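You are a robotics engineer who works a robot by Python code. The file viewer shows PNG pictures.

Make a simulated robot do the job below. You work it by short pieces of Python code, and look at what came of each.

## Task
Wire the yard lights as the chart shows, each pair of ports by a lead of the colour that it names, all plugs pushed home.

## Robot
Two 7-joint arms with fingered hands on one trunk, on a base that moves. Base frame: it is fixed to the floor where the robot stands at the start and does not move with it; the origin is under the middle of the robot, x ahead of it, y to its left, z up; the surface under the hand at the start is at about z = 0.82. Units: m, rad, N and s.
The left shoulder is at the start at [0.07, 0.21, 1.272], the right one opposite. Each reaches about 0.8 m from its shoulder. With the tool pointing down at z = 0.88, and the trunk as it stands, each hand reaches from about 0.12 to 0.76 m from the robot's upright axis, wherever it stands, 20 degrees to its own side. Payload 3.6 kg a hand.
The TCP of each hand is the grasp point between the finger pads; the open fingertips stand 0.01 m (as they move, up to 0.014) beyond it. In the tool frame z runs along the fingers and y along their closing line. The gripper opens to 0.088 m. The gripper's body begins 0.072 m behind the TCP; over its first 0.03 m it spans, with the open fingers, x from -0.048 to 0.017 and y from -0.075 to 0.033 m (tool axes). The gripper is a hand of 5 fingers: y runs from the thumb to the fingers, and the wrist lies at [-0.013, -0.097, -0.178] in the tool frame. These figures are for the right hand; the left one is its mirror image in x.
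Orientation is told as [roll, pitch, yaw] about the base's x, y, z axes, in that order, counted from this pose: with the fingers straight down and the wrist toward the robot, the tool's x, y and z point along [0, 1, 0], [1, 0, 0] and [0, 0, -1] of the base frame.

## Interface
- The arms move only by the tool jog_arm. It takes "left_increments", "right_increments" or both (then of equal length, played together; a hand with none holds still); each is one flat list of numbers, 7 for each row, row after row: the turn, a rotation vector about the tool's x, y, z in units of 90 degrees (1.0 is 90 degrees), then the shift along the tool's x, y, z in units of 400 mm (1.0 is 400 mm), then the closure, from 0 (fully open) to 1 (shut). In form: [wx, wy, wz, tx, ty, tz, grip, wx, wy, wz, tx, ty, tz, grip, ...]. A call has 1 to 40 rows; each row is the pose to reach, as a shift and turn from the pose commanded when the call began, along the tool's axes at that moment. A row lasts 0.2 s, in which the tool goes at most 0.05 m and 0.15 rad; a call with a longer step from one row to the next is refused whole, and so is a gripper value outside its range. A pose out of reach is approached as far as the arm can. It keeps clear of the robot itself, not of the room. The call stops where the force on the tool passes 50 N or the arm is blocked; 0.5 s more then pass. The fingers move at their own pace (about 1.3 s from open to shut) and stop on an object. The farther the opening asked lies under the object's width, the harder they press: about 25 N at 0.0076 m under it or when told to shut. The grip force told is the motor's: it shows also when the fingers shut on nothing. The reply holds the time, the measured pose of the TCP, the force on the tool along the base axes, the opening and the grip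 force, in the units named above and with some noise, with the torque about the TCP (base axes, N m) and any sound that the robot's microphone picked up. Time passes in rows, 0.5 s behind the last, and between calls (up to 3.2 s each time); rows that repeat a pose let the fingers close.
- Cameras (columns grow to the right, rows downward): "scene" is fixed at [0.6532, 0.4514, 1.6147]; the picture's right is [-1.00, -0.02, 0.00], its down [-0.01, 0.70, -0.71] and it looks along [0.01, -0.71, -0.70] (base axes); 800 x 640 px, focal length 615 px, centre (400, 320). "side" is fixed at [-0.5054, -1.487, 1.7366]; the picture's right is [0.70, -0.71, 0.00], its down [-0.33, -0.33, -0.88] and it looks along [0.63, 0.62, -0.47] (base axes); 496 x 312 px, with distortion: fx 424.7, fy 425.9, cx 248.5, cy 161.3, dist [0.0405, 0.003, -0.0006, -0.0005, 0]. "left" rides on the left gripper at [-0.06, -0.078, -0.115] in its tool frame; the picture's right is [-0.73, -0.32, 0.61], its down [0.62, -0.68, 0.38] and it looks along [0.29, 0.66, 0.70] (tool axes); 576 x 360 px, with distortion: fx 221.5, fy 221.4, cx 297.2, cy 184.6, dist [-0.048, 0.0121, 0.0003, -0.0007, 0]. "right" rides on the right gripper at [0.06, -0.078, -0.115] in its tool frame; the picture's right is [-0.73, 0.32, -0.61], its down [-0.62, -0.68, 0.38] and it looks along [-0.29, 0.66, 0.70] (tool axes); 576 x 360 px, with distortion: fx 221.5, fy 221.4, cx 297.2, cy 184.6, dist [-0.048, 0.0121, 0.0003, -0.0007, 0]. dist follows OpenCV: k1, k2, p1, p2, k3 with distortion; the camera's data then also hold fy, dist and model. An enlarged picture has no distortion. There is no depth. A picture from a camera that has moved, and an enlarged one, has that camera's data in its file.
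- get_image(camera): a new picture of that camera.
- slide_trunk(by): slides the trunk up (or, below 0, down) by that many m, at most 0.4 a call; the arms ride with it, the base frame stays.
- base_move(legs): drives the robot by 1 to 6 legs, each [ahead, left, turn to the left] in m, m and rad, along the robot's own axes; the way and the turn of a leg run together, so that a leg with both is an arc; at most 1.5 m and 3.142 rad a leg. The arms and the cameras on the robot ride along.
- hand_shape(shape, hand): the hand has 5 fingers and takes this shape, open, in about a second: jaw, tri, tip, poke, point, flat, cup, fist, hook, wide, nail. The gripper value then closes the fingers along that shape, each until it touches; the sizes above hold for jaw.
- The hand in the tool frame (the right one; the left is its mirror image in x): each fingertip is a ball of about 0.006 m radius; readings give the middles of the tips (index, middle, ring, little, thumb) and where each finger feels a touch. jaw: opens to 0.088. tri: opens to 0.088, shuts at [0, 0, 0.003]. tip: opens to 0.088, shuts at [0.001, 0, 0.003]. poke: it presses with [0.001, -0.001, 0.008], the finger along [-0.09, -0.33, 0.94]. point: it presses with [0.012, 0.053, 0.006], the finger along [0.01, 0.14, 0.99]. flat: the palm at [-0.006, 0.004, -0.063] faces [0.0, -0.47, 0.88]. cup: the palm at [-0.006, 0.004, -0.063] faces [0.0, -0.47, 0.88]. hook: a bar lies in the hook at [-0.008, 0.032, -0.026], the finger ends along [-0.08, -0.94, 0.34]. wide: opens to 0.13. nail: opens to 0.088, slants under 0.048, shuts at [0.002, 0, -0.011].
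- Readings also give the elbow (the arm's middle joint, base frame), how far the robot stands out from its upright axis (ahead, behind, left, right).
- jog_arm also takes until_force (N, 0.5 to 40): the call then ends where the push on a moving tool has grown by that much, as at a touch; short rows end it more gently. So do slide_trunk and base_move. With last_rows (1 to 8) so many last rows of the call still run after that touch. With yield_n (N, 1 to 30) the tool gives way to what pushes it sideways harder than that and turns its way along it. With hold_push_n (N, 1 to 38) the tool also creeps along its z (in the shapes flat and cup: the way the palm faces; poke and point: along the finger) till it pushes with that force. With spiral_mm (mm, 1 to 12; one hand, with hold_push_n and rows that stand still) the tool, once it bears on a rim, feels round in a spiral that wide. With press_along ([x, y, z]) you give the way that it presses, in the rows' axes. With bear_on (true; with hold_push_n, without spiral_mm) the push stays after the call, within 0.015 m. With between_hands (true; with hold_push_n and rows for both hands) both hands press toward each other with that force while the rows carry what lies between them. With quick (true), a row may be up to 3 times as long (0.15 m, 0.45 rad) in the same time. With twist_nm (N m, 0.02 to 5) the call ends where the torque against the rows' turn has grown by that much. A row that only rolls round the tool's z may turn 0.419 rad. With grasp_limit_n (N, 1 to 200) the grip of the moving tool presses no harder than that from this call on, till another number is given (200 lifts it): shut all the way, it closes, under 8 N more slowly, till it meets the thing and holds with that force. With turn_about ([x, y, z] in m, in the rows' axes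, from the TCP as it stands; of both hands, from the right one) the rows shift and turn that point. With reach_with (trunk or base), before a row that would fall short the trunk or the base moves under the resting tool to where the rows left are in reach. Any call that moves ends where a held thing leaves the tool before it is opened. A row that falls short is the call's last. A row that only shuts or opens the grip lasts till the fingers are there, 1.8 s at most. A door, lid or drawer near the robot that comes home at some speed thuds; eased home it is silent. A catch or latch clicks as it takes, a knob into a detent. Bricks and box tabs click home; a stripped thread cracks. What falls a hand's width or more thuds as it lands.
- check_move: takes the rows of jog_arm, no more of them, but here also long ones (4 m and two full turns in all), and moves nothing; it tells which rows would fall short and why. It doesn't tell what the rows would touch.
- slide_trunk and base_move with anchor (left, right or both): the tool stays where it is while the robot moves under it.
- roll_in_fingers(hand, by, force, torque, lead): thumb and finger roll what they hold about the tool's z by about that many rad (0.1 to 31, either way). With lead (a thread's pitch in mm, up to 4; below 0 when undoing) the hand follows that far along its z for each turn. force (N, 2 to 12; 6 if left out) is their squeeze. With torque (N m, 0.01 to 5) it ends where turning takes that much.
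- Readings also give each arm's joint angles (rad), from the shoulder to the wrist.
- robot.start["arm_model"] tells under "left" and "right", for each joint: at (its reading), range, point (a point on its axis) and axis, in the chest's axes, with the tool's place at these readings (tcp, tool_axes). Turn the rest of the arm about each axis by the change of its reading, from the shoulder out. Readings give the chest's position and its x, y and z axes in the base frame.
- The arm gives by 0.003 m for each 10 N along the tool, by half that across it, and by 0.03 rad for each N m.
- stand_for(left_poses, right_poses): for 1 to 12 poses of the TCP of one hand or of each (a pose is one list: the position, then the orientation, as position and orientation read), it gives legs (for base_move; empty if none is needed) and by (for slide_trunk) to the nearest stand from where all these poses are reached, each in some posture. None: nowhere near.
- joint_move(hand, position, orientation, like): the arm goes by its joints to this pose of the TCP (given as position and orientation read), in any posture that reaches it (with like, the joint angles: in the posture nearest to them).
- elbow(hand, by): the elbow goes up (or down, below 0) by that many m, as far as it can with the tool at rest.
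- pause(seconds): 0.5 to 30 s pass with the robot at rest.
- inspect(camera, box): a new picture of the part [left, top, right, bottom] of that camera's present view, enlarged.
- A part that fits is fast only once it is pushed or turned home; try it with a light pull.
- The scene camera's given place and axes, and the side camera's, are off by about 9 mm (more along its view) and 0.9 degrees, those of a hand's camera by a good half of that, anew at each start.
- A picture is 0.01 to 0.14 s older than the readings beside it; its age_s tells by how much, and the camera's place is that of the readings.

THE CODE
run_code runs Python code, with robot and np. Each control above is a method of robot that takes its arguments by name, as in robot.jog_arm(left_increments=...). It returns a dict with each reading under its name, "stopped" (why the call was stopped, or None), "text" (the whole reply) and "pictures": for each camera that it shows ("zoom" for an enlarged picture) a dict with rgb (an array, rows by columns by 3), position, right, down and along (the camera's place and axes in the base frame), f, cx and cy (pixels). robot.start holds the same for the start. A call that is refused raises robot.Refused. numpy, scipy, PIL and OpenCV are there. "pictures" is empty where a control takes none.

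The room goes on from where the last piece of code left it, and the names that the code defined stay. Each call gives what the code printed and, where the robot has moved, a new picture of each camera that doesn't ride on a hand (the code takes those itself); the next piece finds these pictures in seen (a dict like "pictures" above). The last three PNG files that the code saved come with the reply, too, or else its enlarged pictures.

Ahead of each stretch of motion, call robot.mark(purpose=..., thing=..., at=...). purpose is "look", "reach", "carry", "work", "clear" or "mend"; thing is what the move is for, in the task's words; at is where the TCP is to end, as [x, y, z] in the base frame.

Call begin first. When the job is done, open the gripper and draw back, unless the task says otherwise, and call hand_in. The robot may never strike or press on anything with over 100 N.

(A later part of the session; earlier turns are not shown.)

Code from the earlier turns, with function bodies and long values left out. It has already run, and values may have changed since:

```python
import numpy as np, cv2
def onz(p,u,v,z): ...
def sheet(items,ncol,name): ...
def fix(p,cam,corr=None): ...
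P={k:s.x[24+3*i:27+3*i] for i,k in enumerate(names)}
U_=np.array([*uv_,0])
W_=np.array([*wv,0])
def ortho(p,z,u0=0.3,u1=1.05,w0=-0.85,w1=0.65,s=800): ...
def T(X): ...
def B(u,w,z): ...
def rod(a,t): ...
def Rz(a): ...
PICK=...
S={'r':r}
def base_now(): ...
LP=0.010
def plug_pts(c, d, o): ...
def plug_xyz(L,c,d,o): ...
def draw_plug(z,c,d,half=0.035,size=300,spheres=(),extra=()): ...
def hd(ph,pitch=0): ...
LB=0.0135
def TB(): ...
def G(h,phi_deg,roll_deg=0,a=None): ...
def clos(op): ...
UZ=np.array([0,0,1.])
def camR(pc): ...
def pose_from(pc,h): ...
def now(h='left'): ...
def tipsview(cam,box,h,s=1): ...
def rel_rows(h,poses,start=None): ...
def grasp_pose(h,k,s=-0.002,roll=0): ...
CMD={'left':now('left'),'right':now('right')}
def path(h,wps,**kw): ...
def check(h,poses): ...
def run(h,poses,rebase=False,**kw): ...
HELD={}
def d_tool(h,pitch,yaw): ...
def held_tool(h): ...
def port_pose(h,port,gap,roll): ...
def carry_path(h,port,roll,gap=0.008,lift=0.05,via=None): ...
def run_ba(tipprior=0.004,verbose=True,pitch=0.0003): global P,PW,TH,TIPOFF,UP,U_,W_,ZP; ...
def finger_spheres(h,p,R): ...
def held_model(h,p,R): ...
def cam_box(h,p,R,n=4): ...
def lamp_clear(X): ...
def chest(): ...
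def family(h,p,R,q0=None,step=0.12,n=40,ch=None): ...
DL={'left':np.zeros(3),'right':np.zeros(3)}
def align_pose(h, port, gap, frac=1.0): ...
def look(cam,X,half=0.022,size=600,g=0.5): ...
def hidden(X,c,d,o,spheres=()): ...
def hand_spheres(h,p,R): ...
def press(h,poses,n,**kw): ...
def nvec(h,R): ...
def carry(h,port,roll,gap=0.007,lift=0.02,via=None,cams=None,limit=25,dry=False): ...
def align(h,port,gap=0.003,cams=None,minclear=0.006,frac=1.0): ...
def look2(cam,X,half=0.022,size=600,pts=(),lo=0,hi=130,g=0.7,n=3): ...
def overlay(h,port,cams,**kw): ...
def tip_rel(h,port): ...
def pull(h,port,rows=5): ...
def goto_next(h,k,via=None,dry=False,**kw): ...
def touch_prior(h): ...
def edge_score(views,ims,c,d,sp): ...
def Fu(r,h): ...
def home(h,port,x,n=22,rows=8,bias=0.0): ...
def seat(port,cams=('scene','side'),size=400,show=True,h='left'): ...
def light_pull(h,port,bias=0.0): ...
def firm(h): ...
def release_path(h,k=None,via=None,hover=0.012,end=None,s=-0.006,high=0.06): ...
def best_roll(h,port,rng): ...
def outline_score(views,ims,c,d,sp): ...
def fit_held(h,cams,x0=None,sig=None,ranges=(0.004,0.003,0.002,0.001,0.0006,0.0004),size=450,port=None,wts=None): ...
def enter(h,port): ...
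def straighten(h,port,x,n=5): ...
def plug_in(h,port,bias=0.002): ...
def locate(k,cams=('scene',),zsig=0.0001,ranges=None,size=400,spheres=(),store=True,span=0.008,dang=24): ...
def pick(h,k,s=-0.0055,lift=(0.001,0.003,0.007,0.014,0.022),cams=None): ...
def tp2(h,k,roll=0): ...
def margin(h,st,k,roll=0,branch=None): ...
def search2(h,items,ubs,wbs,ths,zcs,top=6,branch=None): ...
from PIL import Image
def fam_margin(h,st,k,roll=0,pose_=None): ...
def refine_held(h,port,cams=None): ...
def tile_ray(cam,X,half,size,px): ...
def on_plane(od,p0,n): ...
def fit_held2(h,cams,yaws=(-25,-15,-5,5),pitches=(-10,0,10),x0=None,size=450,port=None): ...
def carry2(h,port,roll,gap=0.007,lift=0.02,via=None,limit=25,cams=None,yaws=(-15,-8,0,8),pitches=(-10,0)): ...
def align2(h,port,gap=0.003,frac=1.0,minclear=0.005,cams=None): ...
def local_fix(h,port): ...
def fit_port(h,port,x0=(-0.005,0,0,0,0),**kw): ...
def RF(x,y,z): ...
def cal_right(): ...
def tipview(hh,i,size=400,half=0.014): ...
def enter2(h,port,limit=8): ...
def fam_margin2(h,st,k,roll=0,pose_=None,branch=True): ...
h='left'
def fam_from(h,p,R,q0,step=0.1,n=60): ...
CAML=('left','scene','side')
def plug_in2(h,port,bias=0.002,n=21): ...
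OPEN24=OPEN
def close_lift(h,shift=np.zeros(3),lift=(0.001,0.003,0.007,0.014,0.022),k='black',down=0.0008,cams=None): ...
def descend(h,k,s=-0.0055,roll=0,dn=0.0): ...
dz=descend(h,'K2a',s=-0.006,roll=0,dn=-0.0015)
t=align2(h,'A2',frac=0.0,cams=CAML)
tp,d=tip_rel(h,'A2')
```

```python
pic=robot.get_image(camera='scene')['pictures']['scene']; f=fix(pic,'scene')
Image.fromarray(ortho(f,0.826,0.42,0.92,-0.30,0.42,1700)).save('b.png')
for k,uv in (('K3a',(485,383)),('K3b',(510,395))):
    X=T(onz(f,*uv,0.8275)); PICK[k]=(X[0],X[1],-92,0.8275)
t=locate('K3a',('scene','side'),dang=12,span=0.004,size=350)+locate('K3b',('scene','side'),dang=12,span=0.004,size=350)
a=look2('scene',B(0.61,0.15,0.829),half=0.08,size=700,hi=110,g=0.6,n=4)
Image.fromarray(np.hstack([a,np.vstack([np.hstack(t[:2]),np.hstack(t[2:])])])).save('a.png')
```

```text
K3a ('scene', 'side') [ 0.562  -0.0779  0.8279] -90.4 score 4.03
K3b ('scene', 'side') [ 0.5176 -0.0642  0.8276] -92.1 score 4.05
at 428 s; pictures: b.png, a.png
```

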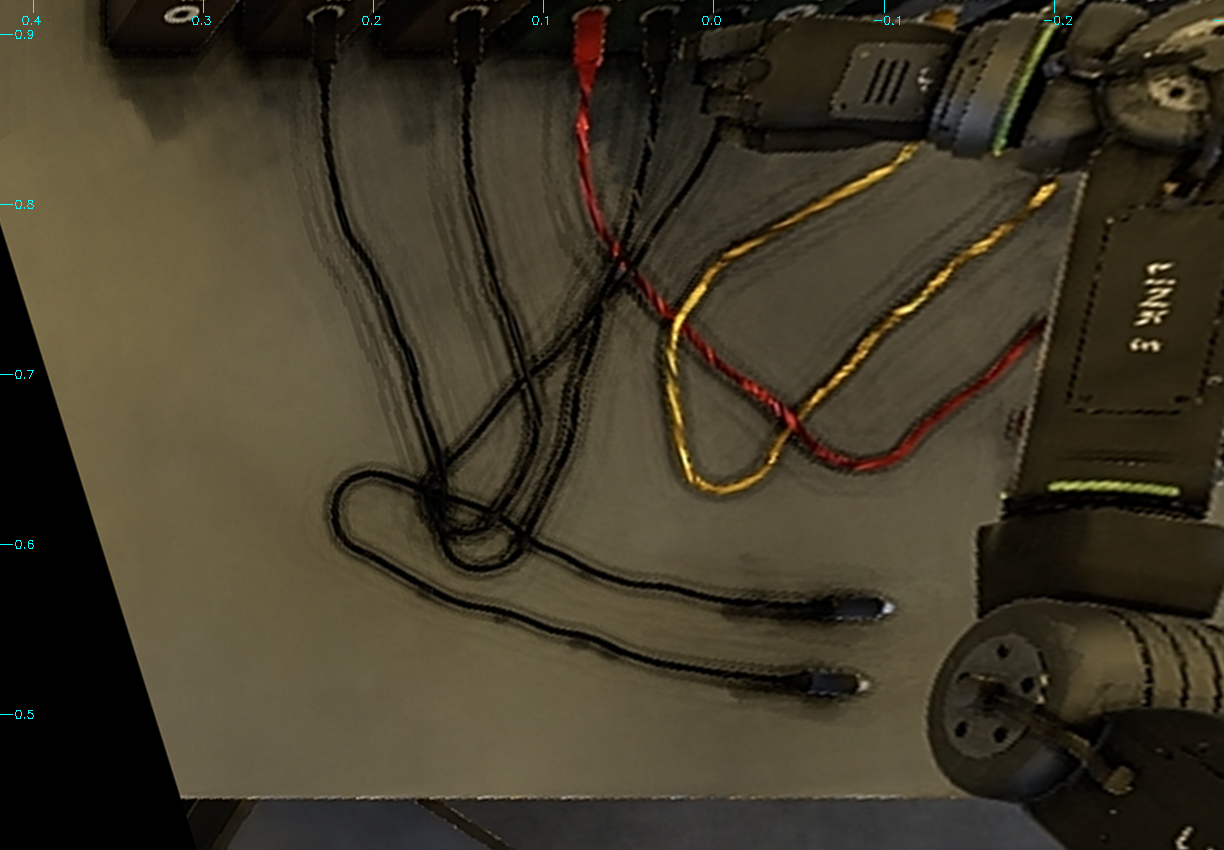

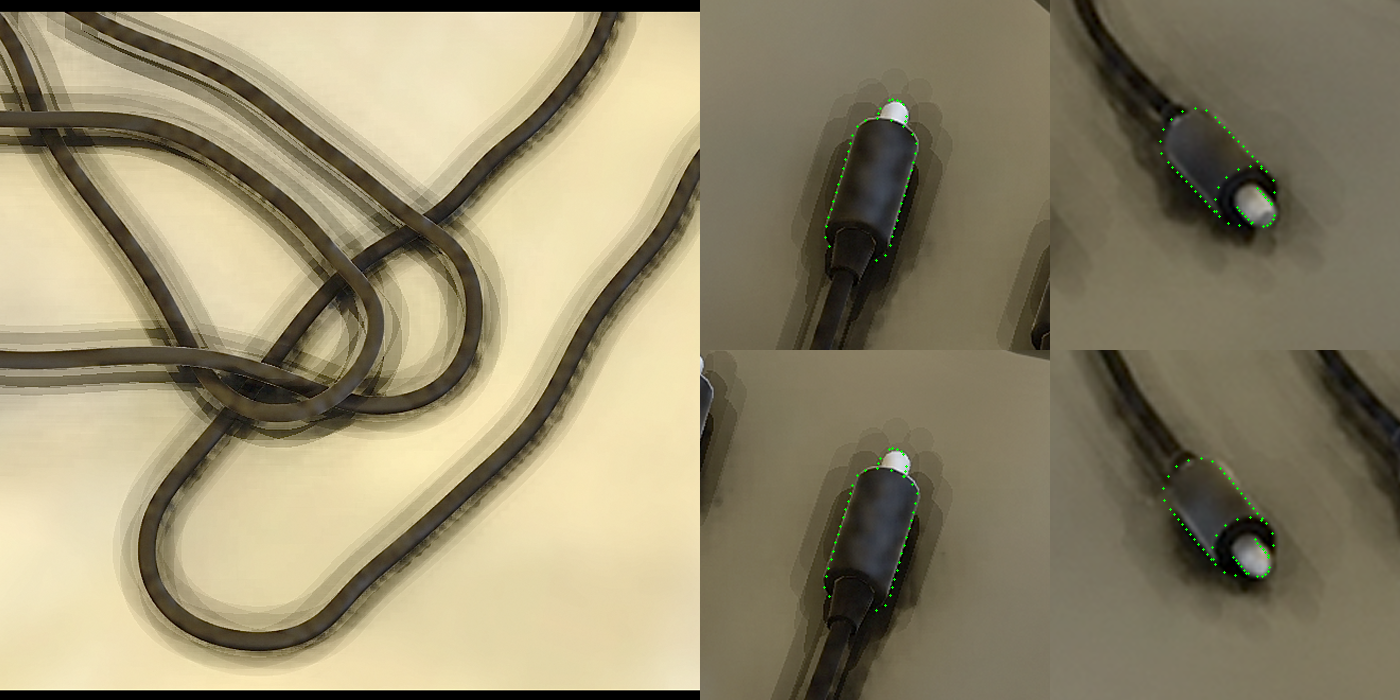

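```python
OPEN=OPEN24
V=[[(B(0.70,0.0,0.925),G(h,-35,2),OPEN)],[(B(0.70,0.0,0.925),G(h,-50,0),OPEN)],[(B(0.70,0.0,0.925),G(h,-65,0),OPEN)],[]]
t=None
for via in V:
    ps=release_path(h,'K3b',via=via,hover=0.013); pg,Rg=grasp_pose(h,'K3b',s=-0.006); c=check(h,ps+[(pg-0.003*UZ,Rg,OPEN)]); print(len(ps),c[:200])
    if c=='every row is in reach':
        t=goto_next(h,'K3b',via=via,hover=0.013); break
if t:
    DL[h]=np.zeros(3); t+=[cv2.resize(x,(450,450)) for x in seat('A2')]; sheet(t,3,'a.png')
```

```text
21 left hand would fall short: row 7, 8, 9, 10, 11, 12, 13, 14, 15, 16, 17, 18, 19, 20, 21, 22 (row 7: the arm would meet the robot's body; short by 0.032 m and 0.122 rad; another posture of the arm reac
21 every row is in reach
21 every row is in reach lamp clearance [204. 204. 204. 208. 217.] 204
t 433.9 stop None tcp(u,w,z) [ 0.5195 -0.0677  0.8315] F [-0.3 -0.8 -0.4] open 0.0241 grip 0.0 q [-0.904, 0.374, -0.099, 2.255, -0.192, -0.504, 1.278]
   left joints allow a turn about the tool's z of: [5.061, -0.873]
   now [ 0.5188 -0.0672  0.8324] now-cmd mm [ 0.6 -3.3  1.2] deg [-0.12 -0.31  0.19]
K3b ('left',) [ 0.5193 -0.0644  0.8275] -93.1 score 1.66
A2 gap,w,z mm [-0.55  0.1   0.19] yaw,pitch [-0.9  0.2]
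at 434 s; pictures: scene, side, a.png
```

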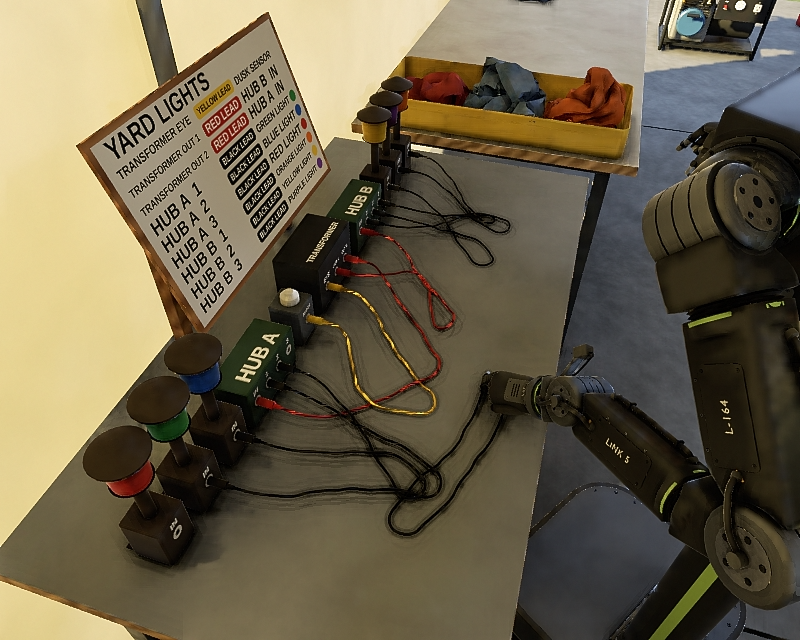

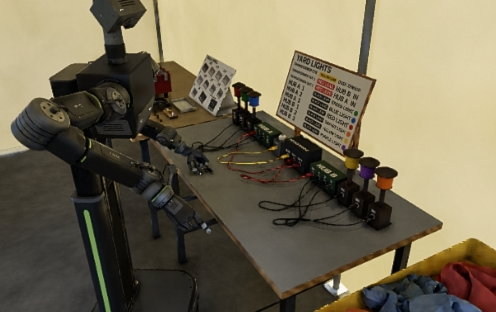

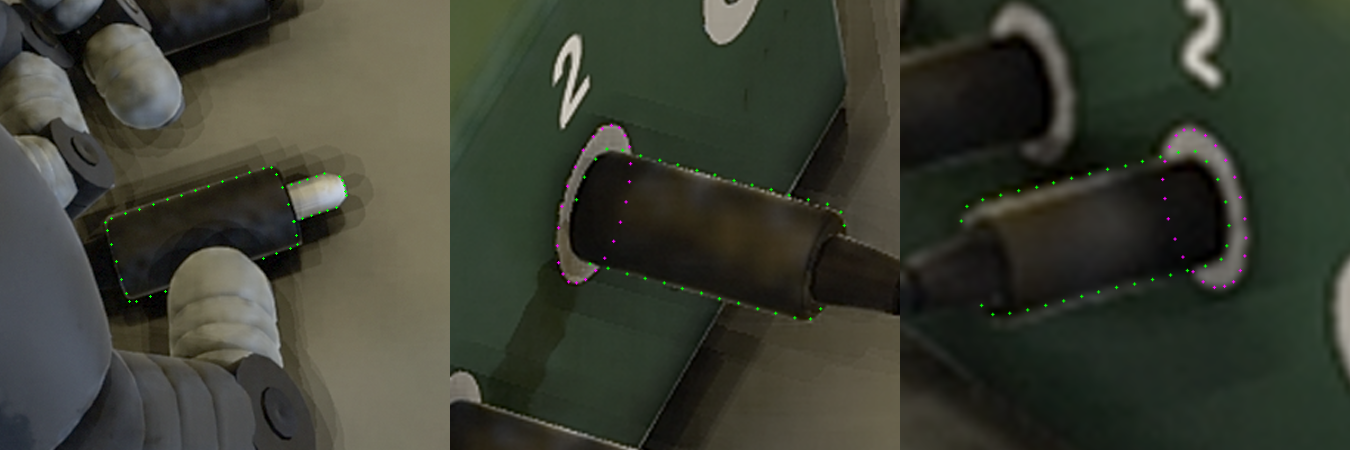

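```python
t=pick(h,'K3b',s=-0.006)
if t:
    sheet(t,2,'a.png'); firm(h); HELD[h][3]=np.radians(-3.5); HELD[h][4]=np.radians(-1)
    ro=best_roll(h,'red',[-17,-18,-19,-20,-21]); best_roll(h,'red',[-46,-50,-54])
    V=[[(B(0.56,0.10,0.92),G(h,-75,0)),(B(0.68,0.29,0.92),G(h,-30,-10))],[(B(0.58,0.10,0.92),G(h,-65,0)),(B(0.70,0.29,0.92),G(h,-20,-12))],[(B(0.66,0.17,0.93),G(h,-50,-5))]]
    for via in V: carry(h,'red',ro,via=via,dry=True,gap=0.007)
```

```text
t 435.9 stop stopped in row 7 (left hand): the force on the tool changed by as much as was asked; the commanded pose now lies on the row's line, as far along as the tool got tcp(u,w,z) [ 0.5206 -0.0649  0.8177] F [ 0.3 -0.5  0.6] open 0.0244 grip 0.0 q [-0.885, 0.384, -0.103, 2.197, -0.183, -0.461, 1.272]
   left_touch: [-, [0.01, -0.0013, -0.021], -, -, -] | left joints allow a turn about the tool's z of: [5.061, -1.047] | stopped in row 7 (left hand): the force on the tool changed by as much as was asked; the commanded pose now lies on the row's line, as far along as the tool got
   now [ 0.5203 -0.0645  0.8163] now-cmd mm [ 0.9 -2.7  2.1] deg [ 0.03 -0.34  0.17]
touch height -1.9
t 437.1 stop None tcp(u,w,z) [ 0.521  -0.0645  0.8172] F [ 1.8 -0.1  3.1] open 0.0093 grip 6.1 q [-0.883, 0.384, -0.101, 2.196, -0.182, -0.459, 1.272]
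   left_mean force: [0.24, -0.2, 1.91] | left_touch: [[-0.0017, 0.0024, -0.0089], -, -, -, [0.0008, -0.0165, -0.0077]] | right_mean force: [0.08, 0.41, 0.07] | left joints allow a turn about the tool's z of: [5.061, -1.047]
   now [ 0.5207 -0.0641  0.8158] now-cmd mm [0.4 0.4 0.7] deg [-0.01  0.01  0.  ]
t 438.7 stop None tcp(u,w,z) [ 0.5195 -0.0644  0.839 ] F [-0.2 -1.1 -0.2] open 0.0051 grip 2.9 q [-0.916, 0.405, -0.086, 2.286, -0.161, -0.518, 1.269]
   left_touch: [[-0.0031, 0.003, -0.0096], -, -, -, [-0.0036, -0.0106, -0.0108]] | left joints allow a turn about the tool's z of: [5.061, -0.873]
   now [ 0.5217 -0.0634  0.8417] now-cmd mm [1.4 1.1 4.6] deg [-0.03 -0.03 -0.01]
touch prior [-3.8  0.9 -1. ]
held s,y,n mm [ 4.2 -3.6  2.1] pitch,yaw [ 0.3 -0.4] tip [ 0.5166 -0.0872  0.8531] dir [-0.058 -0.998 -0.005]
{-17: 11.0, -18: 12.0, -19: 11.0, -20: 9.0, -21: 7.0}
{-46: 12.0, -50: 19.0, -54: 28.0}
22 every row is in reach lamp clearance 11
21 every row is in reach lamp clearance 11
21 every row is in reach lamp clearance 11
at 439 s; pictures: scene, side, a.png
```

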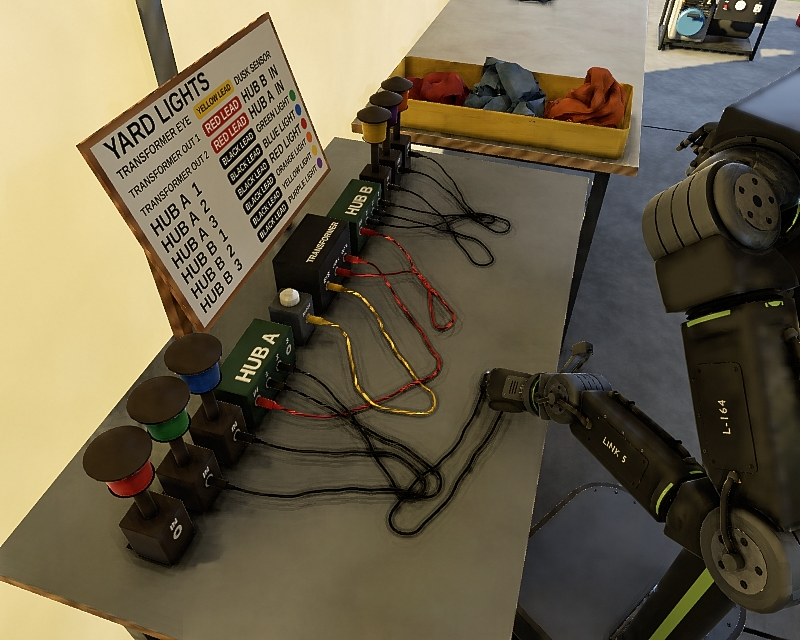

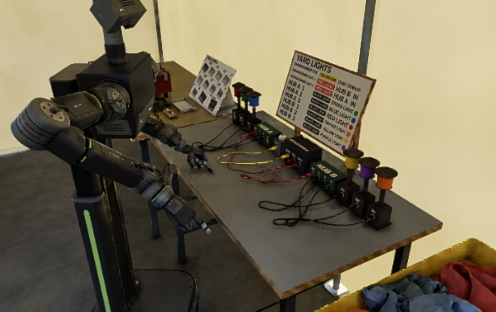

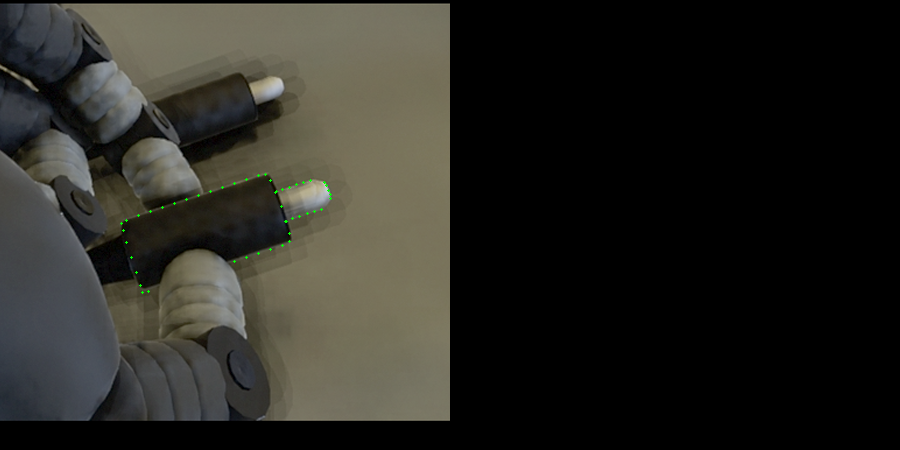

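```python
pn,Rn=now(h); CMD[h]=(CMD[h][0]+0.6*(pn-CMD[h][0]),CMD[h][1])
t=carry2(h,'red',ro,gap=0.008,lift=0.025,via=V[0],limit=18,cams=CAML,yaws=(-10,-2,6),pitches=(-12,-2))
if t: sheet(t+[cv2.resize(x,(450,450)) for x in overlay(h,'red',CAML,size=500)],3,'a.png')
```

```text
22 every row is in reach lamp clearance 11
t 443.6 stop None tcp(u,w,z) [0.8556 0.329  0.8496] F [0.3 0.3 0.5] open 0.0027 grip 8.2 q [-0.059, 0.621, 0.709, 1.227, 0.192, -1.15, 1.693]
   left_touch: [[-0.0039, 0.0007, -0.0098], -, -, -, [-0.0041, -0.0108, -0.0117]] | left joints allow a turn about the tool's z of: [2.094, -1.047]
   now [0.8542 0.3288 0.8508] now-cmd mm [-2.7 -0.4 -2.8] deg [-0.25  0.2   0.23]
[-0.0027, 0.0048, -0.0107] [-0.0045, -0.0125, -0.0116]
rings {'red': 48} DL mm [ 0.8  1.2 -0.5] res 0.16
[(5.66, -19.0, 4.0), (5.61, -18.0, 4.0), (4.96, -10.0, 1.0), (4.92, -16.0, 2.0), (3.15, -17.0, -10.0)]
held [ 4.5 -5.   3.1] [-19.    4.4] tip [-11.2   5.2   3.6] dir [0.959 0.177 0.22 ]
at 444 s; pictures: scene, side, a.png
```

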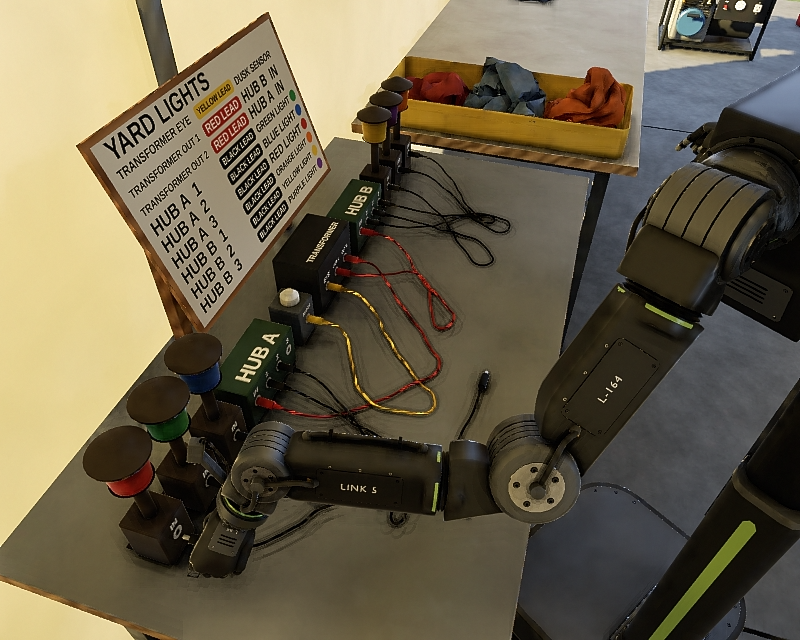

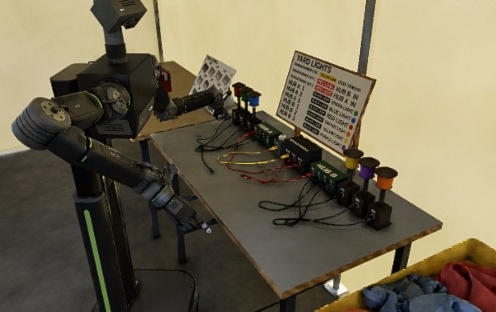

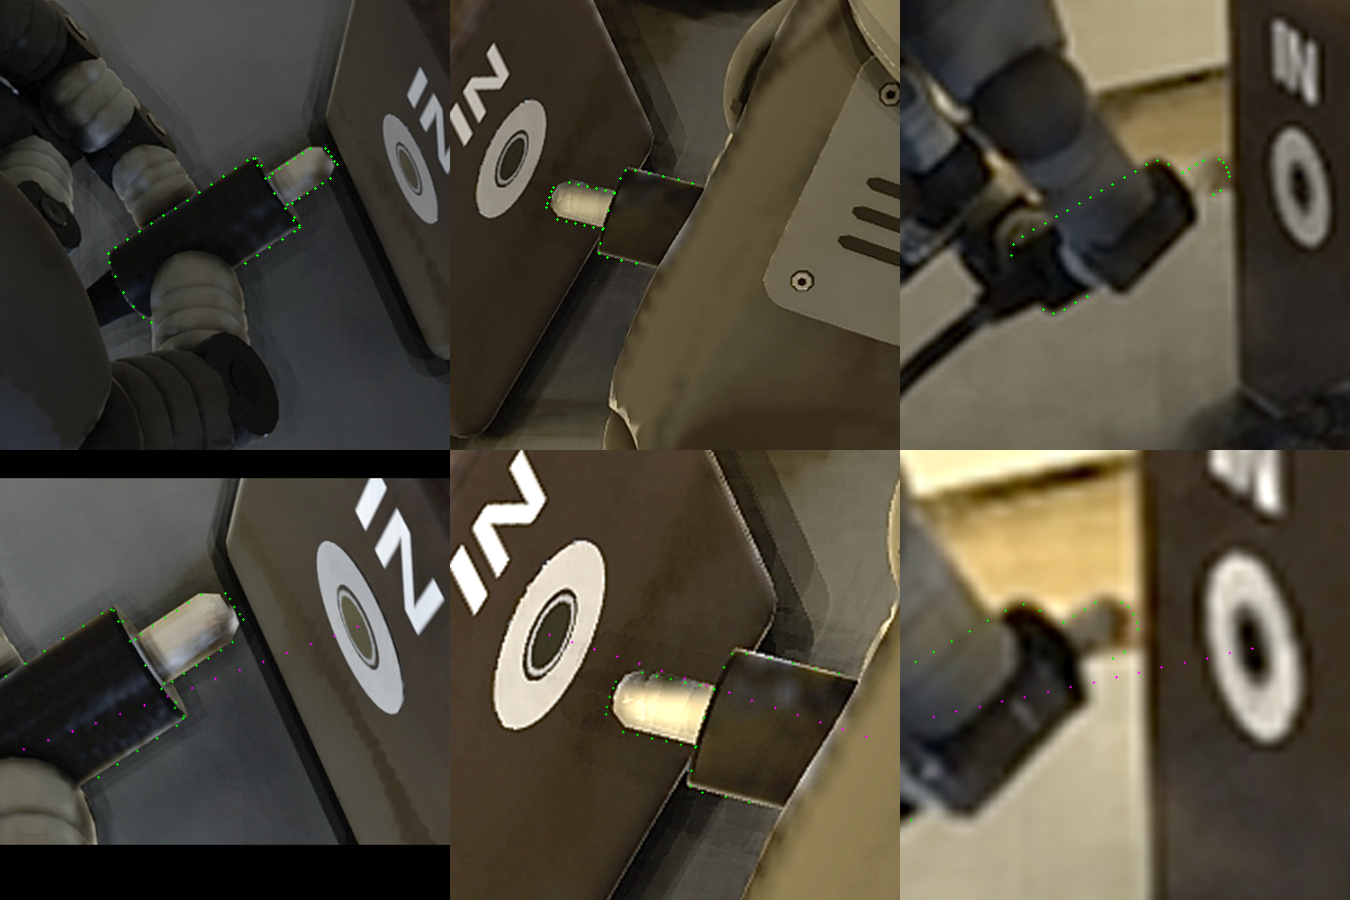

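```python
pn,Rn=now(h); c_t,d_t=held_tool(h); best=[]
for ya in np.arange(0,-15,-2):
    for pi in np.arange(0,13,1.0):
        for rr in np.arange(-6,7,1.5):
            R=rod(U_,np.radians(rr))@rod(W_,np.radians(pi))@Rz(np.radians(ya))@Rn; d=R@d_t
            pf=P['red']-(LB+HELD[h][0]-0.003)*U_-R@(c_t-HELD[h][0]*d_t)
            cl=lamp_clear(cam_box(h,pf,R))
            if cl>0.005: best.append((np.degrees(np.arccos(d@U_)),ya,pi,rr,cl,T(d).round(3)))
best.sort(key=lambda a:a[0]+0.1*abs(a[3]))
for b in best[:6]: print(np.round(b[:5],3),b[5])
_,ya,pi,rr,cl,_=best[0]; dR=rod(U_,np.radians(rr))@rod(W_,np.radians(pi))@Rz(np.radians(ya)); pc,Rc=CMD[h]
pt=P['red']-0.0035*U_-dR@Rn@(c_t+(LB+LP)*d_t)-DL[h]; pe,Re=pc+(pt-pn),dR@Rc
ps=path(h,[(pe,Re)],vp=0.005,vr=0.07,ease=False); ps+=[ps[-1]]*2
print(len(ps),check(h,ps+[(pe+0.02*U_+0.004*UZ,Re,1.0)]))
```

```text
[ 5.893e+00 -1.200e+01  7.000e+00  0.000e+00  6.000e-03] [ 0.995 -0.027  0.099]
[ 6.688e+00 -1.400e+01  7.000e+00  0.000e+00  7.000e-03] [ 0.993 -0.061  0.099]
[ 6.698e+00 -1.000e+01  6.000e+00  0.000e+00  6.000e-03] [0.993 0.007 0.116]
[ 6.863e+00 -1.200e+01  6.000e+00  0.000e+00  7.000e-03] [ 0.993 -0.027  0.116]
[ 6.863e+00 -1.200e+01  6.000e+00 -1.500e+00  6.000e-03] [ 0.993 -0.024  0.117]
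[ 6.863e+00 -1.200e+01  6.000e+00  1.500e+00  5.000e-03] [ 0.993 -0.03   0.116]
6 every row is in reach
at 444 s; pictures: scene, side
```

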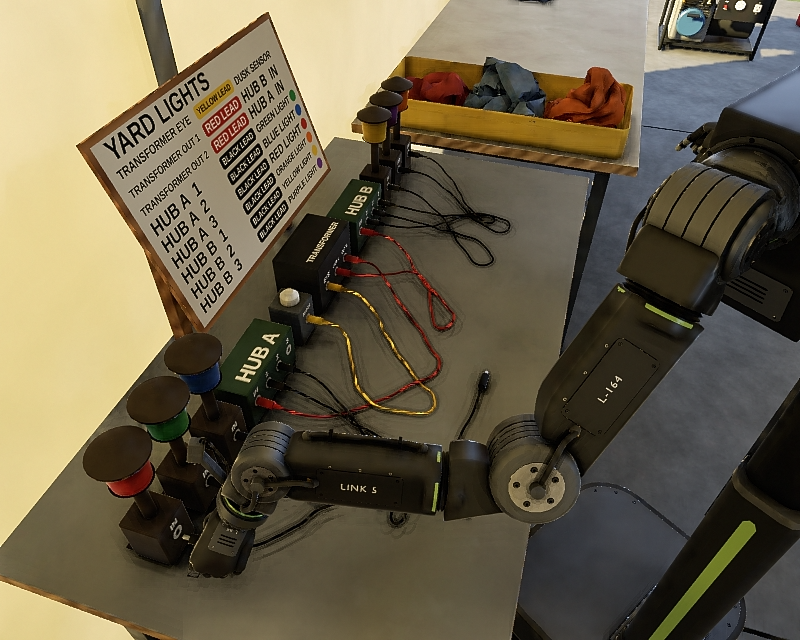

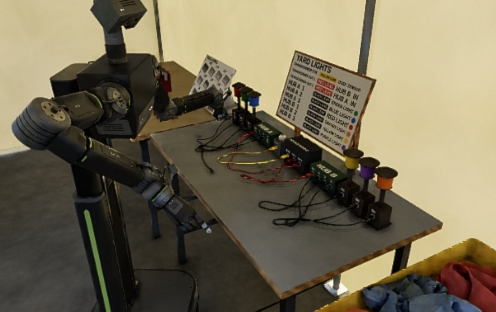

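```python
r=run(h,ps); x=HELD[h]
t=fit_held2(h,CAML,yaws=np.degrees(x[4])+np.array([-5,0,5]),pitches=np.degrees(x[3])+np.array([-5,0,5]),x0=[x[0],x[1],x[2],0,0],port='red')
pn,Rn=now(h); tp,d=tip_rel(h,'red'); print('clearance now / at home',[round(1000*lamp_clear(cam_box(h,pn+DL[h]+a*U_+b*UZ,Rn))) for a,b in ((0,0),(-tp[0]+LP,0.003),(-tp[0]+LP+0.003,0.003))])
sheet(t+[cv2.resize(x,(450,450)) for x in overlay(h,'red',CAML,size=500)],3,'a.png')
```

```text
t 445.0 stop None tcp(u,w,z) [0.8598 0.3311 0.8489] F [-0.3 -0.1 -1.2] open 0.0028 grip 8.5 q [-0.019, 0.726, 0.658, 1.089, 0.361, -1.168, 1.422]
   left_mean force: [0.07, -0.06, -0.18] | left_touch: [[-0.0025, 0.0004, -0.0104], -, -, -, [-0.0035, -0.0106, -0.0121]] | right_mean force: [0.26, -0.08, -0.4] | left joints allow a turn about the tool's z of: [0.873, -0.698]
   now [0.8584 0.3318 0.8497] now-cmd mm [-3.7  2.7 -3.5] deg [-0.41  0.29  0.08]
rings {'red': 48, 'green': 19} DL mm [ 1.3 -0.7  1.1] res 0.21
[(5.12, -14.0, 8.0), (4.8, -21.0, 4.0), (4.77, -21.0, 4.0), (4.75, -21.0, 5.0), (4.74, -21.0, 5.0)]
held [ 4.7 -4.4  2. ] [-13.7   8.4] tip [-3.8  2.3 -3.3] dir [ 1.     0.004 -0.01 ]
clearance now / at home [16, 6, 5]
at 445 s; pictures: scene, side, a.png
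```

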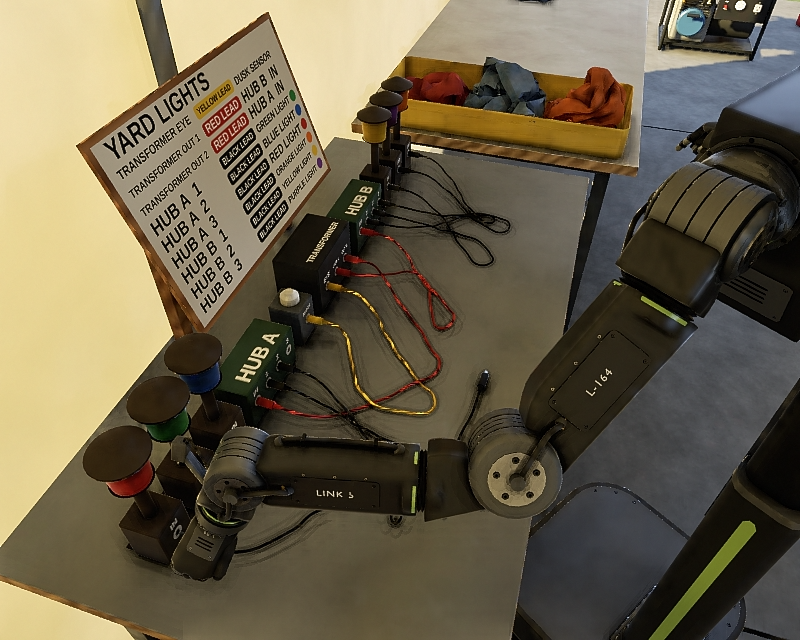

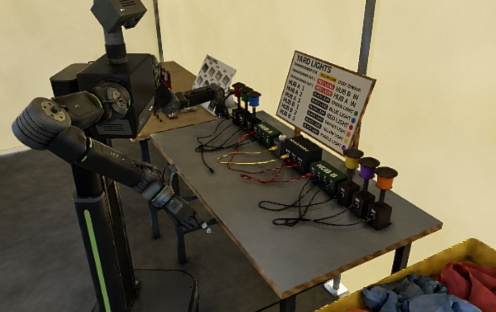

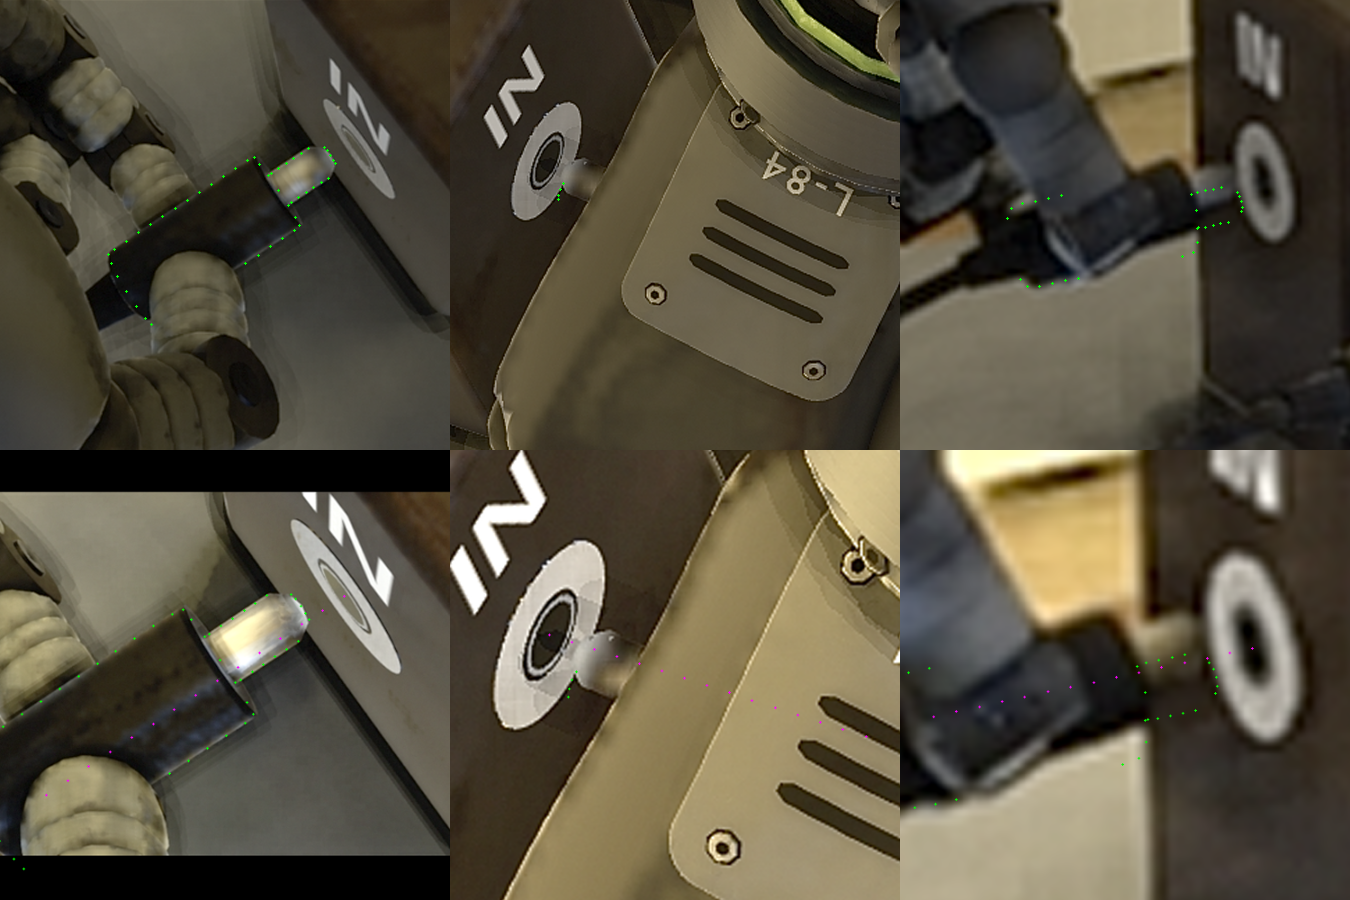

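```python
t=fit_held2(h,CAML,yaws=[4],pitches=[-21],x0=[0.0045,0,0,0,0],port='red')
sheet(t+[cv2.resize(x,(450,450)) for x in overlay(h,'red',CAML,size=500)],3,'a.png')
```

```text
rings {'red': 48, 'green': 19} DL mm [ 1.3 -0.7  1.1] res 0.23
[(4.82, -21.0, 4.0)]
held [ 4.5 -4.9  2.9] [-20.8   4.3] tip [-4.   1.4  1.6] dir [ 0.991 -0.02   0.129]
at 445 s; pictures: a.png
```

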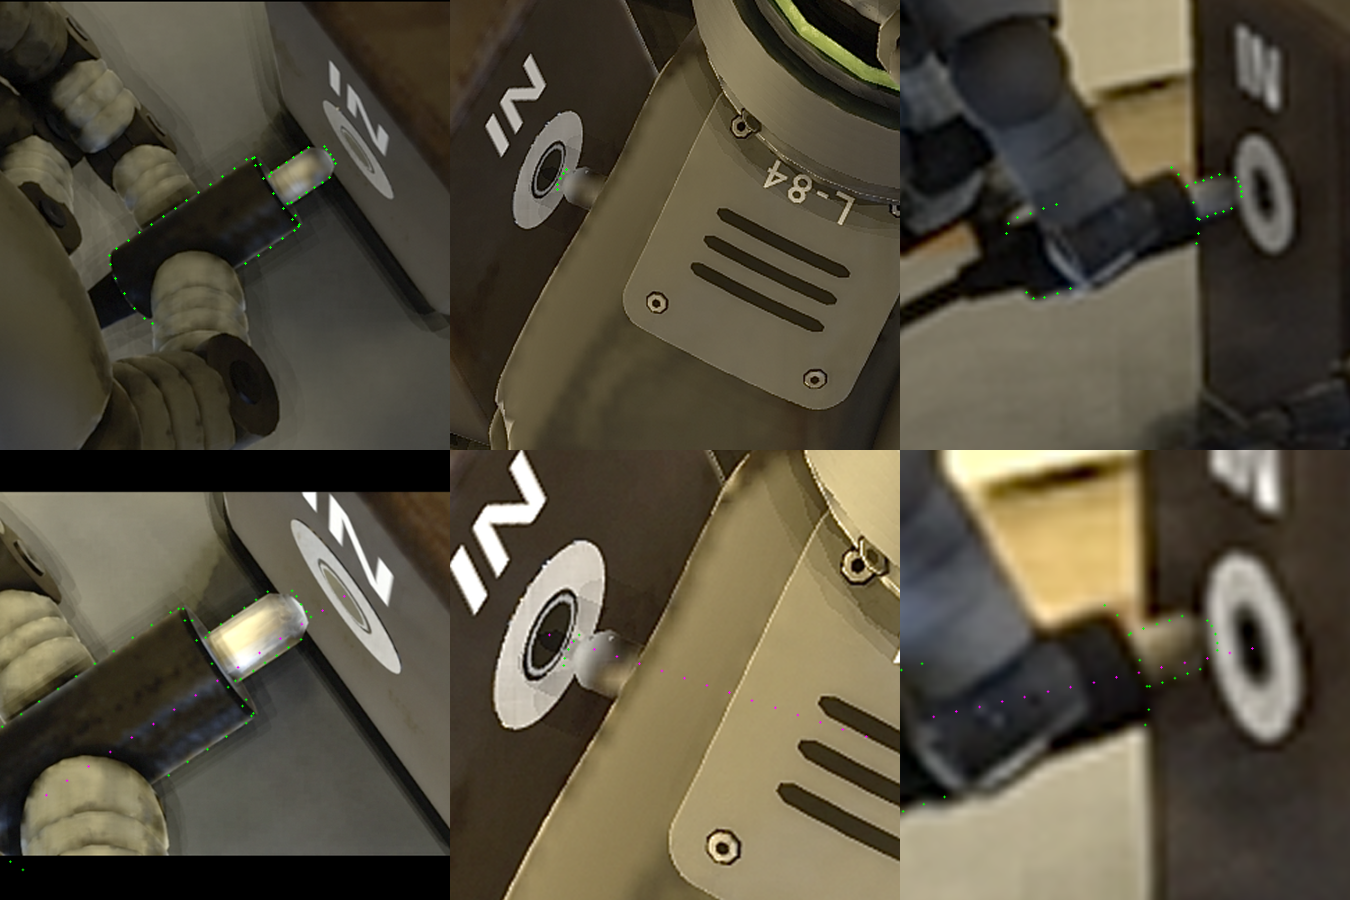

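```python
h='left'
import inspect as _ins
print(tip_rel(h,'red') if True else None)
```

```text
(array([-0.00404351,  0.0013805 ,  0.00157394]), array([ 0.99143212, -0.01991228,  0.12909628]))
at 445 s; pictures: none, as the robot has not moved
```

```python
ok=plug_in2(h,'red'); print(ok)
```

```text
t 446.9 stop stopped in row 6 (left hand): the force on the tool changed by as much as was asked; the commanded pose now lies on the row's line, as far along as the tool got tcp(u,w,z) [0.8674 0.329  0.8471] F [-1.3  0.9 -1.7] open 0.0013 grip 17.6 q [0.019, 0.737, 0.635, 1.045, 0.353, -1.152, 1.419]
   left_touch: [[-0.0032, 0.0011, -0.0105], -, -, -, [-0.0029, -0.0107, -0.0113]] | left joints allow a turn about the tool's z of: [0.873, -0.698] | stopped in row 6 (left hand): the force on the tool changed by as much as was asked; the commanded pose now lies on the row's line, as far along as the tool got
   now [0.8659 0.3281 0.848 ] now-cmd mm [-9.6  0.9 -7.8] deg [-0.29  0.19  0.35]
rings {'red': 43, 'green': 12} DL mm [0.8 1.1 1.8] res 0.12
scan -7.3 gap,w,z mm [-7.57  0.15 -0.49] yaw,pitch [0.5 4.1] body centre rel mm [-21.  -0.  -2.]
t 448.6 stop None tcp(u,w,z) [0.8715 0.3284 0.8489] F [-16.8   1.5  -4.4] open 0.0005 grip 24.7 q [0.059, 0.747, 0.614, 1.0, 0.346, -1.141, 1.414]
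   left_mean force: [-13.7, 6.75, -3.79] | left_touch: [[-0.0029, 0.0025, -0.0102], -, -, -, [-0.001, -0.01, -0.0121]] | right_mean force: [-0.03, 0.28, -0.27] | left joints allow a turn about the tool's z of: [0.873, -0.524]
   now [0.8711 0.3296 0.8489] now-cmd mm [ 5.3  3.3 -1.4] deg [-0.13  0.1   0.  ]
rings {'red': 22, 'green': 16} DL mm [ 0.2 -0.7  0.8] res 0.11
scan -2.1 gap,w,z mm [-2.21  0.14 -0.17] yaw,pitch [0.1 2.4] body centre rel mm [-15.7   0.1  -0.8]
NOT HOME?
FAIL
False
at 449 s; pictures: scene, side, a.png
```

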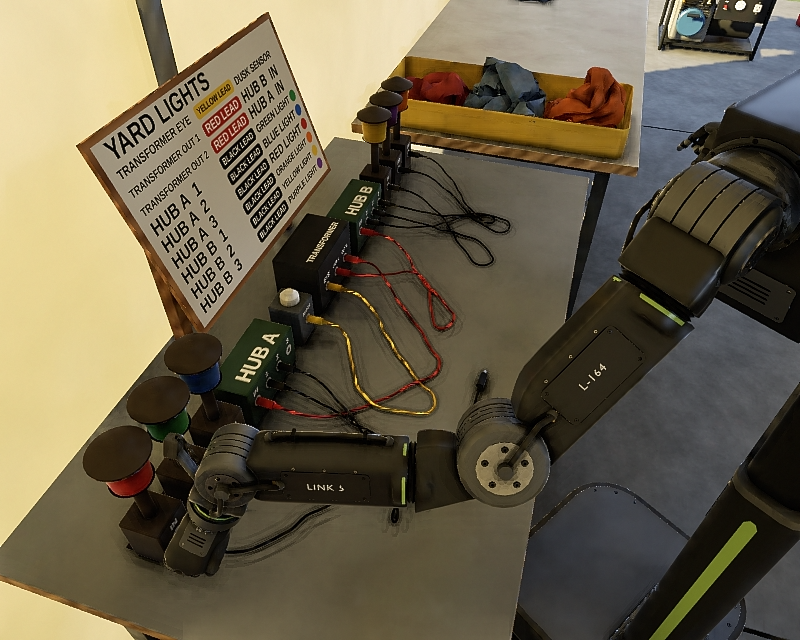

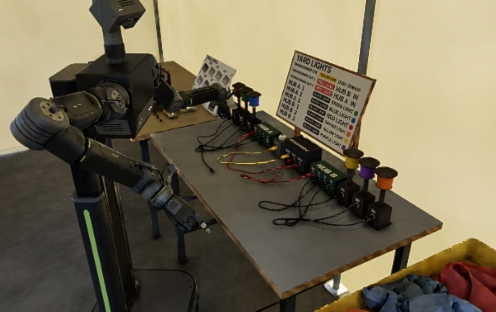

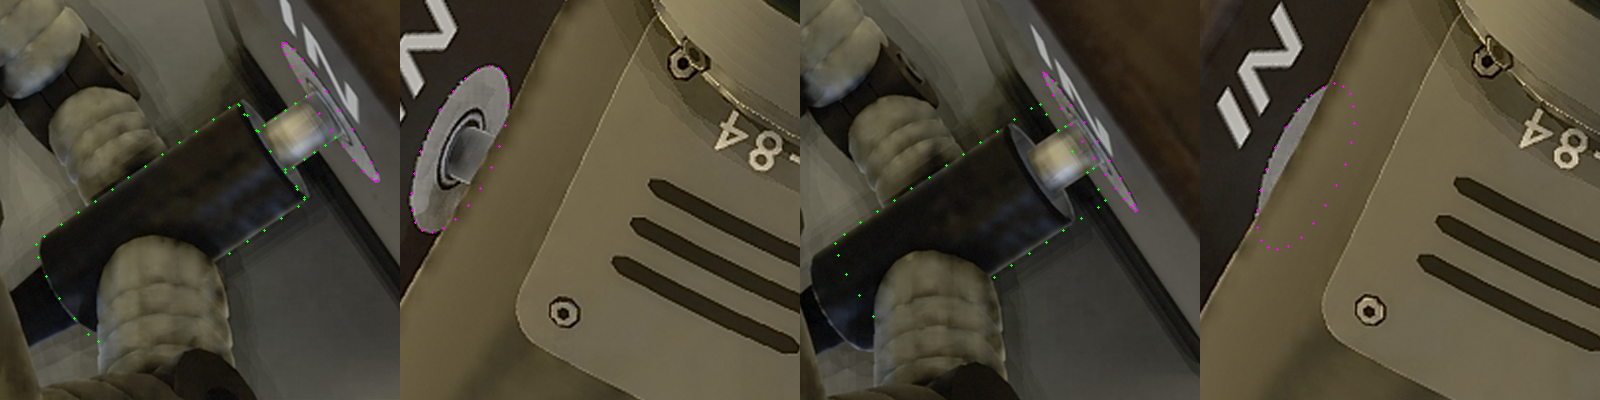

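```python
print(CAML)
tiles=[look2('left',P['red']-0.012*U_,half=0.035,size=660,hi=160),look2('scene',P['red']-0.012*U_,half=0.08,size=660,hi=160),look2('side',P['red']-0.012*U_,half=0.1,size=660,hi=160)]
sheet(tiles,3,'a.png')
print(S['r']['text'])
```

```text
('left', 'scene', 'side')
t: 448.6
left_position: [0.9284, 0.0737, 0.8489]
left_orientation: [-0.378, 0.345, 1.148]
left_wrist_force: [-15.7, 6.1, -4.4]
left_mean force: [-13.7, 6.75, -3.79]
left_moment: [-0.1, -0.18, 0.08]
left_opening: 0.0005
left_grip_force: 24.7
left_shape: nail
left_fingertips: [[-0.0026, 0.0057, -0.0098], [0.0068, -0.0018, -0.0497], [0.0219, -0.0042, -0.0559], [0.032, -0.0045, -0.0588], [0.0005, -0.0112, -0.0121]]
left_touch: [[-0.0029, 0.0025, -0.0102], -, -, -, [-0.001, -0.01, -0.0121]]
left_joint angles: [0.059, 0.747, 0.614, 1.0, 0.346, -1.141, 1.414]
left_elbow: [0.5522, 0.0649, 1.064]
right_position: [0.1036, -0.6766, 1.0024]
right_orientation: [0.575, -0.002, -1.691]
right_wrist_force: [0.0, 0.3, -0.4]
right_mean force: [-0.03, 0.28, -0.27]
right_moment: [-0.02, 0.02, 0.02]
right_opening: 0.0828
right_grip_force: 0.1
right_shape: nail
right_fingertips: [[0.0003, 0.0484, 0.0022], [-0.0069, -0.0029, -0.0399], [-0.0212, -0.0062, -0.0473], [-0.0305, -0.0074, -0.0517], [-0.0005, -0.0502, 0.0013]]
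right_joint angles: [0.475, 1.915, -1.278, 2.393, -0.091, -0.663, 2.721]
right_elbow: [-0.1928, -0.5117, 1.3473]
left joints allow a turn about the tool's z of: [0.873, -0.524]
trunk travel left (down, up): [-0.812, 0.128]
robot x, y, heading: [0.1548, -0.1384, -0.845]
stands out: [0.405, 0.267, 0.762, 0.576]
chest position: [0.1586, -0.1396, 1.2762]
chest axes: [[0.6644, -0.7474, 0.0016], [0.7474, 0.6644, 0.0003], [-0.0013, 0.001, 1.0]]
at 449 s; pictures: a.png
```

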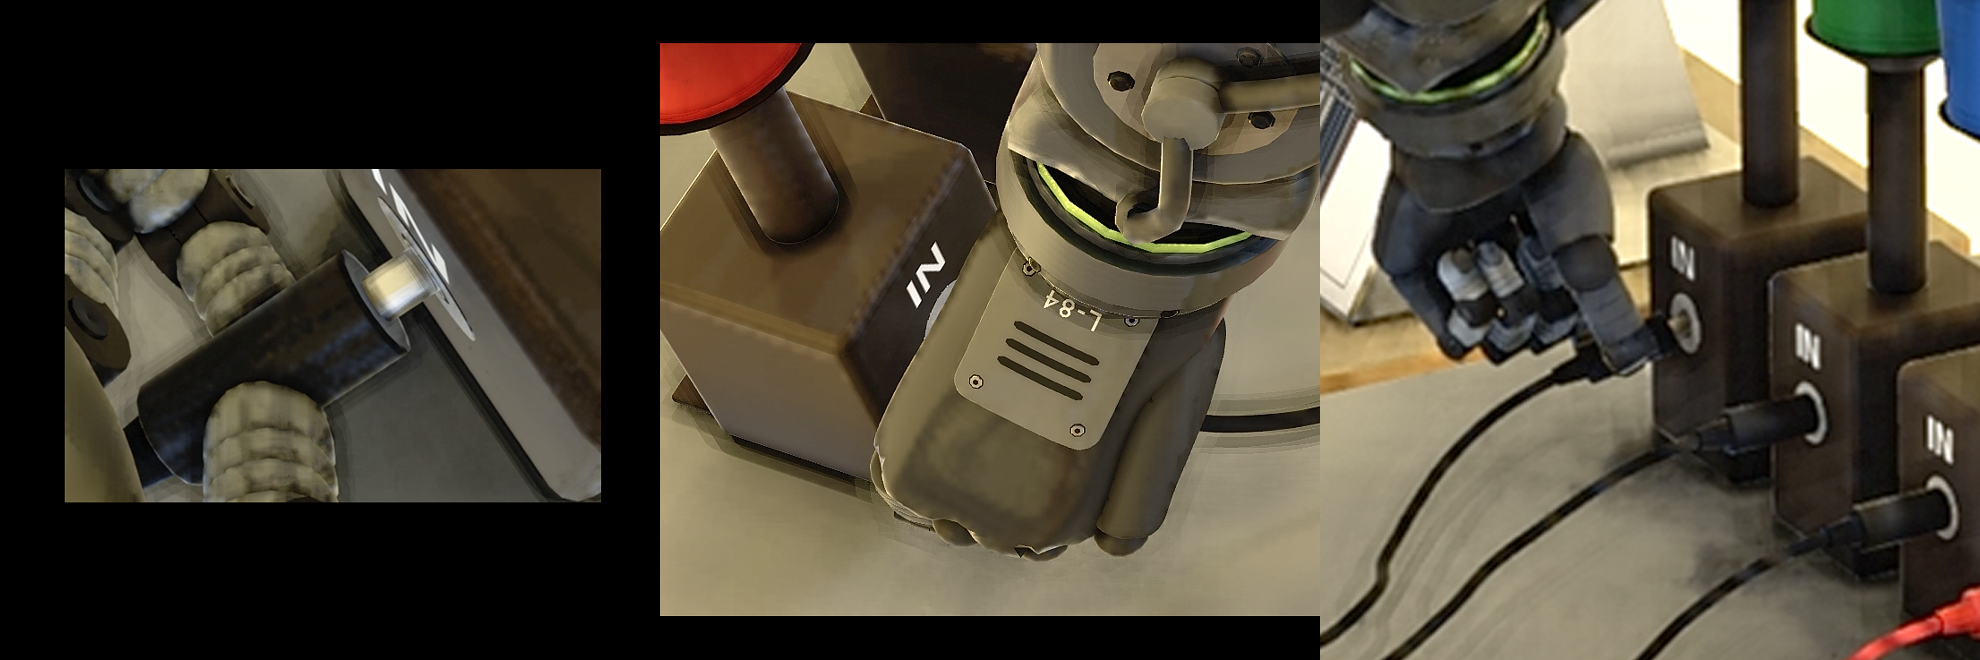

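```python
print('DL',T(DL[h])*1000)
out=[]
for pi in (0.1,0.2,0.28):
    x,t=fit_port(h,'red',x0=(-0.006,0,0,0,pi),cams=('left','side'),size=500,fixl=False,ranges=(0.002,0.0015,0.001,0.0006,0.0004)); out+=t
sheet(out[::2]+out[1::2],3,'a.png')
p,R=now(h); print(T(p),T(R[:,1]),T(R[:,2]))
tips=np.array(S['r']['left_fingertips']); 
for i in (0,4): print((T(p+DL[h]+R@tips[i]-P['red'])*1000).round(1))
```

```text
DL [ 0.21871527 -0.74847365  0.84947052]
scan -6.1 gap,w,z mm [-6.38  0.18 -1.09] yaw,pitch [-2.2  9.9] body centre rel mm [-19.6   0.9  -4.5]
scan -6.1 gap,w,z mm [-6.38  0.17 -0.99] yaw,pitch [-2.2  9.9] body centre rel mm [-19.6   0.9  -4.4]
scan -6.1 gap,w,z mm [-6.39  0.18 -0.92] yaw,pitch [-2.1  9.9] body centre rel mm [-19.6   0.9  -4.3]
[0.87114322 0.32958386 0.84887832] [ 0.13438157  0.93234991 -0.33565643] [ 0.32083423 -0.36142014 -0.87546609]
[-18.8   8.7  -9.3]
[-24.7  -6.2  -2.7]
at 449 s; pictures: a.png
```

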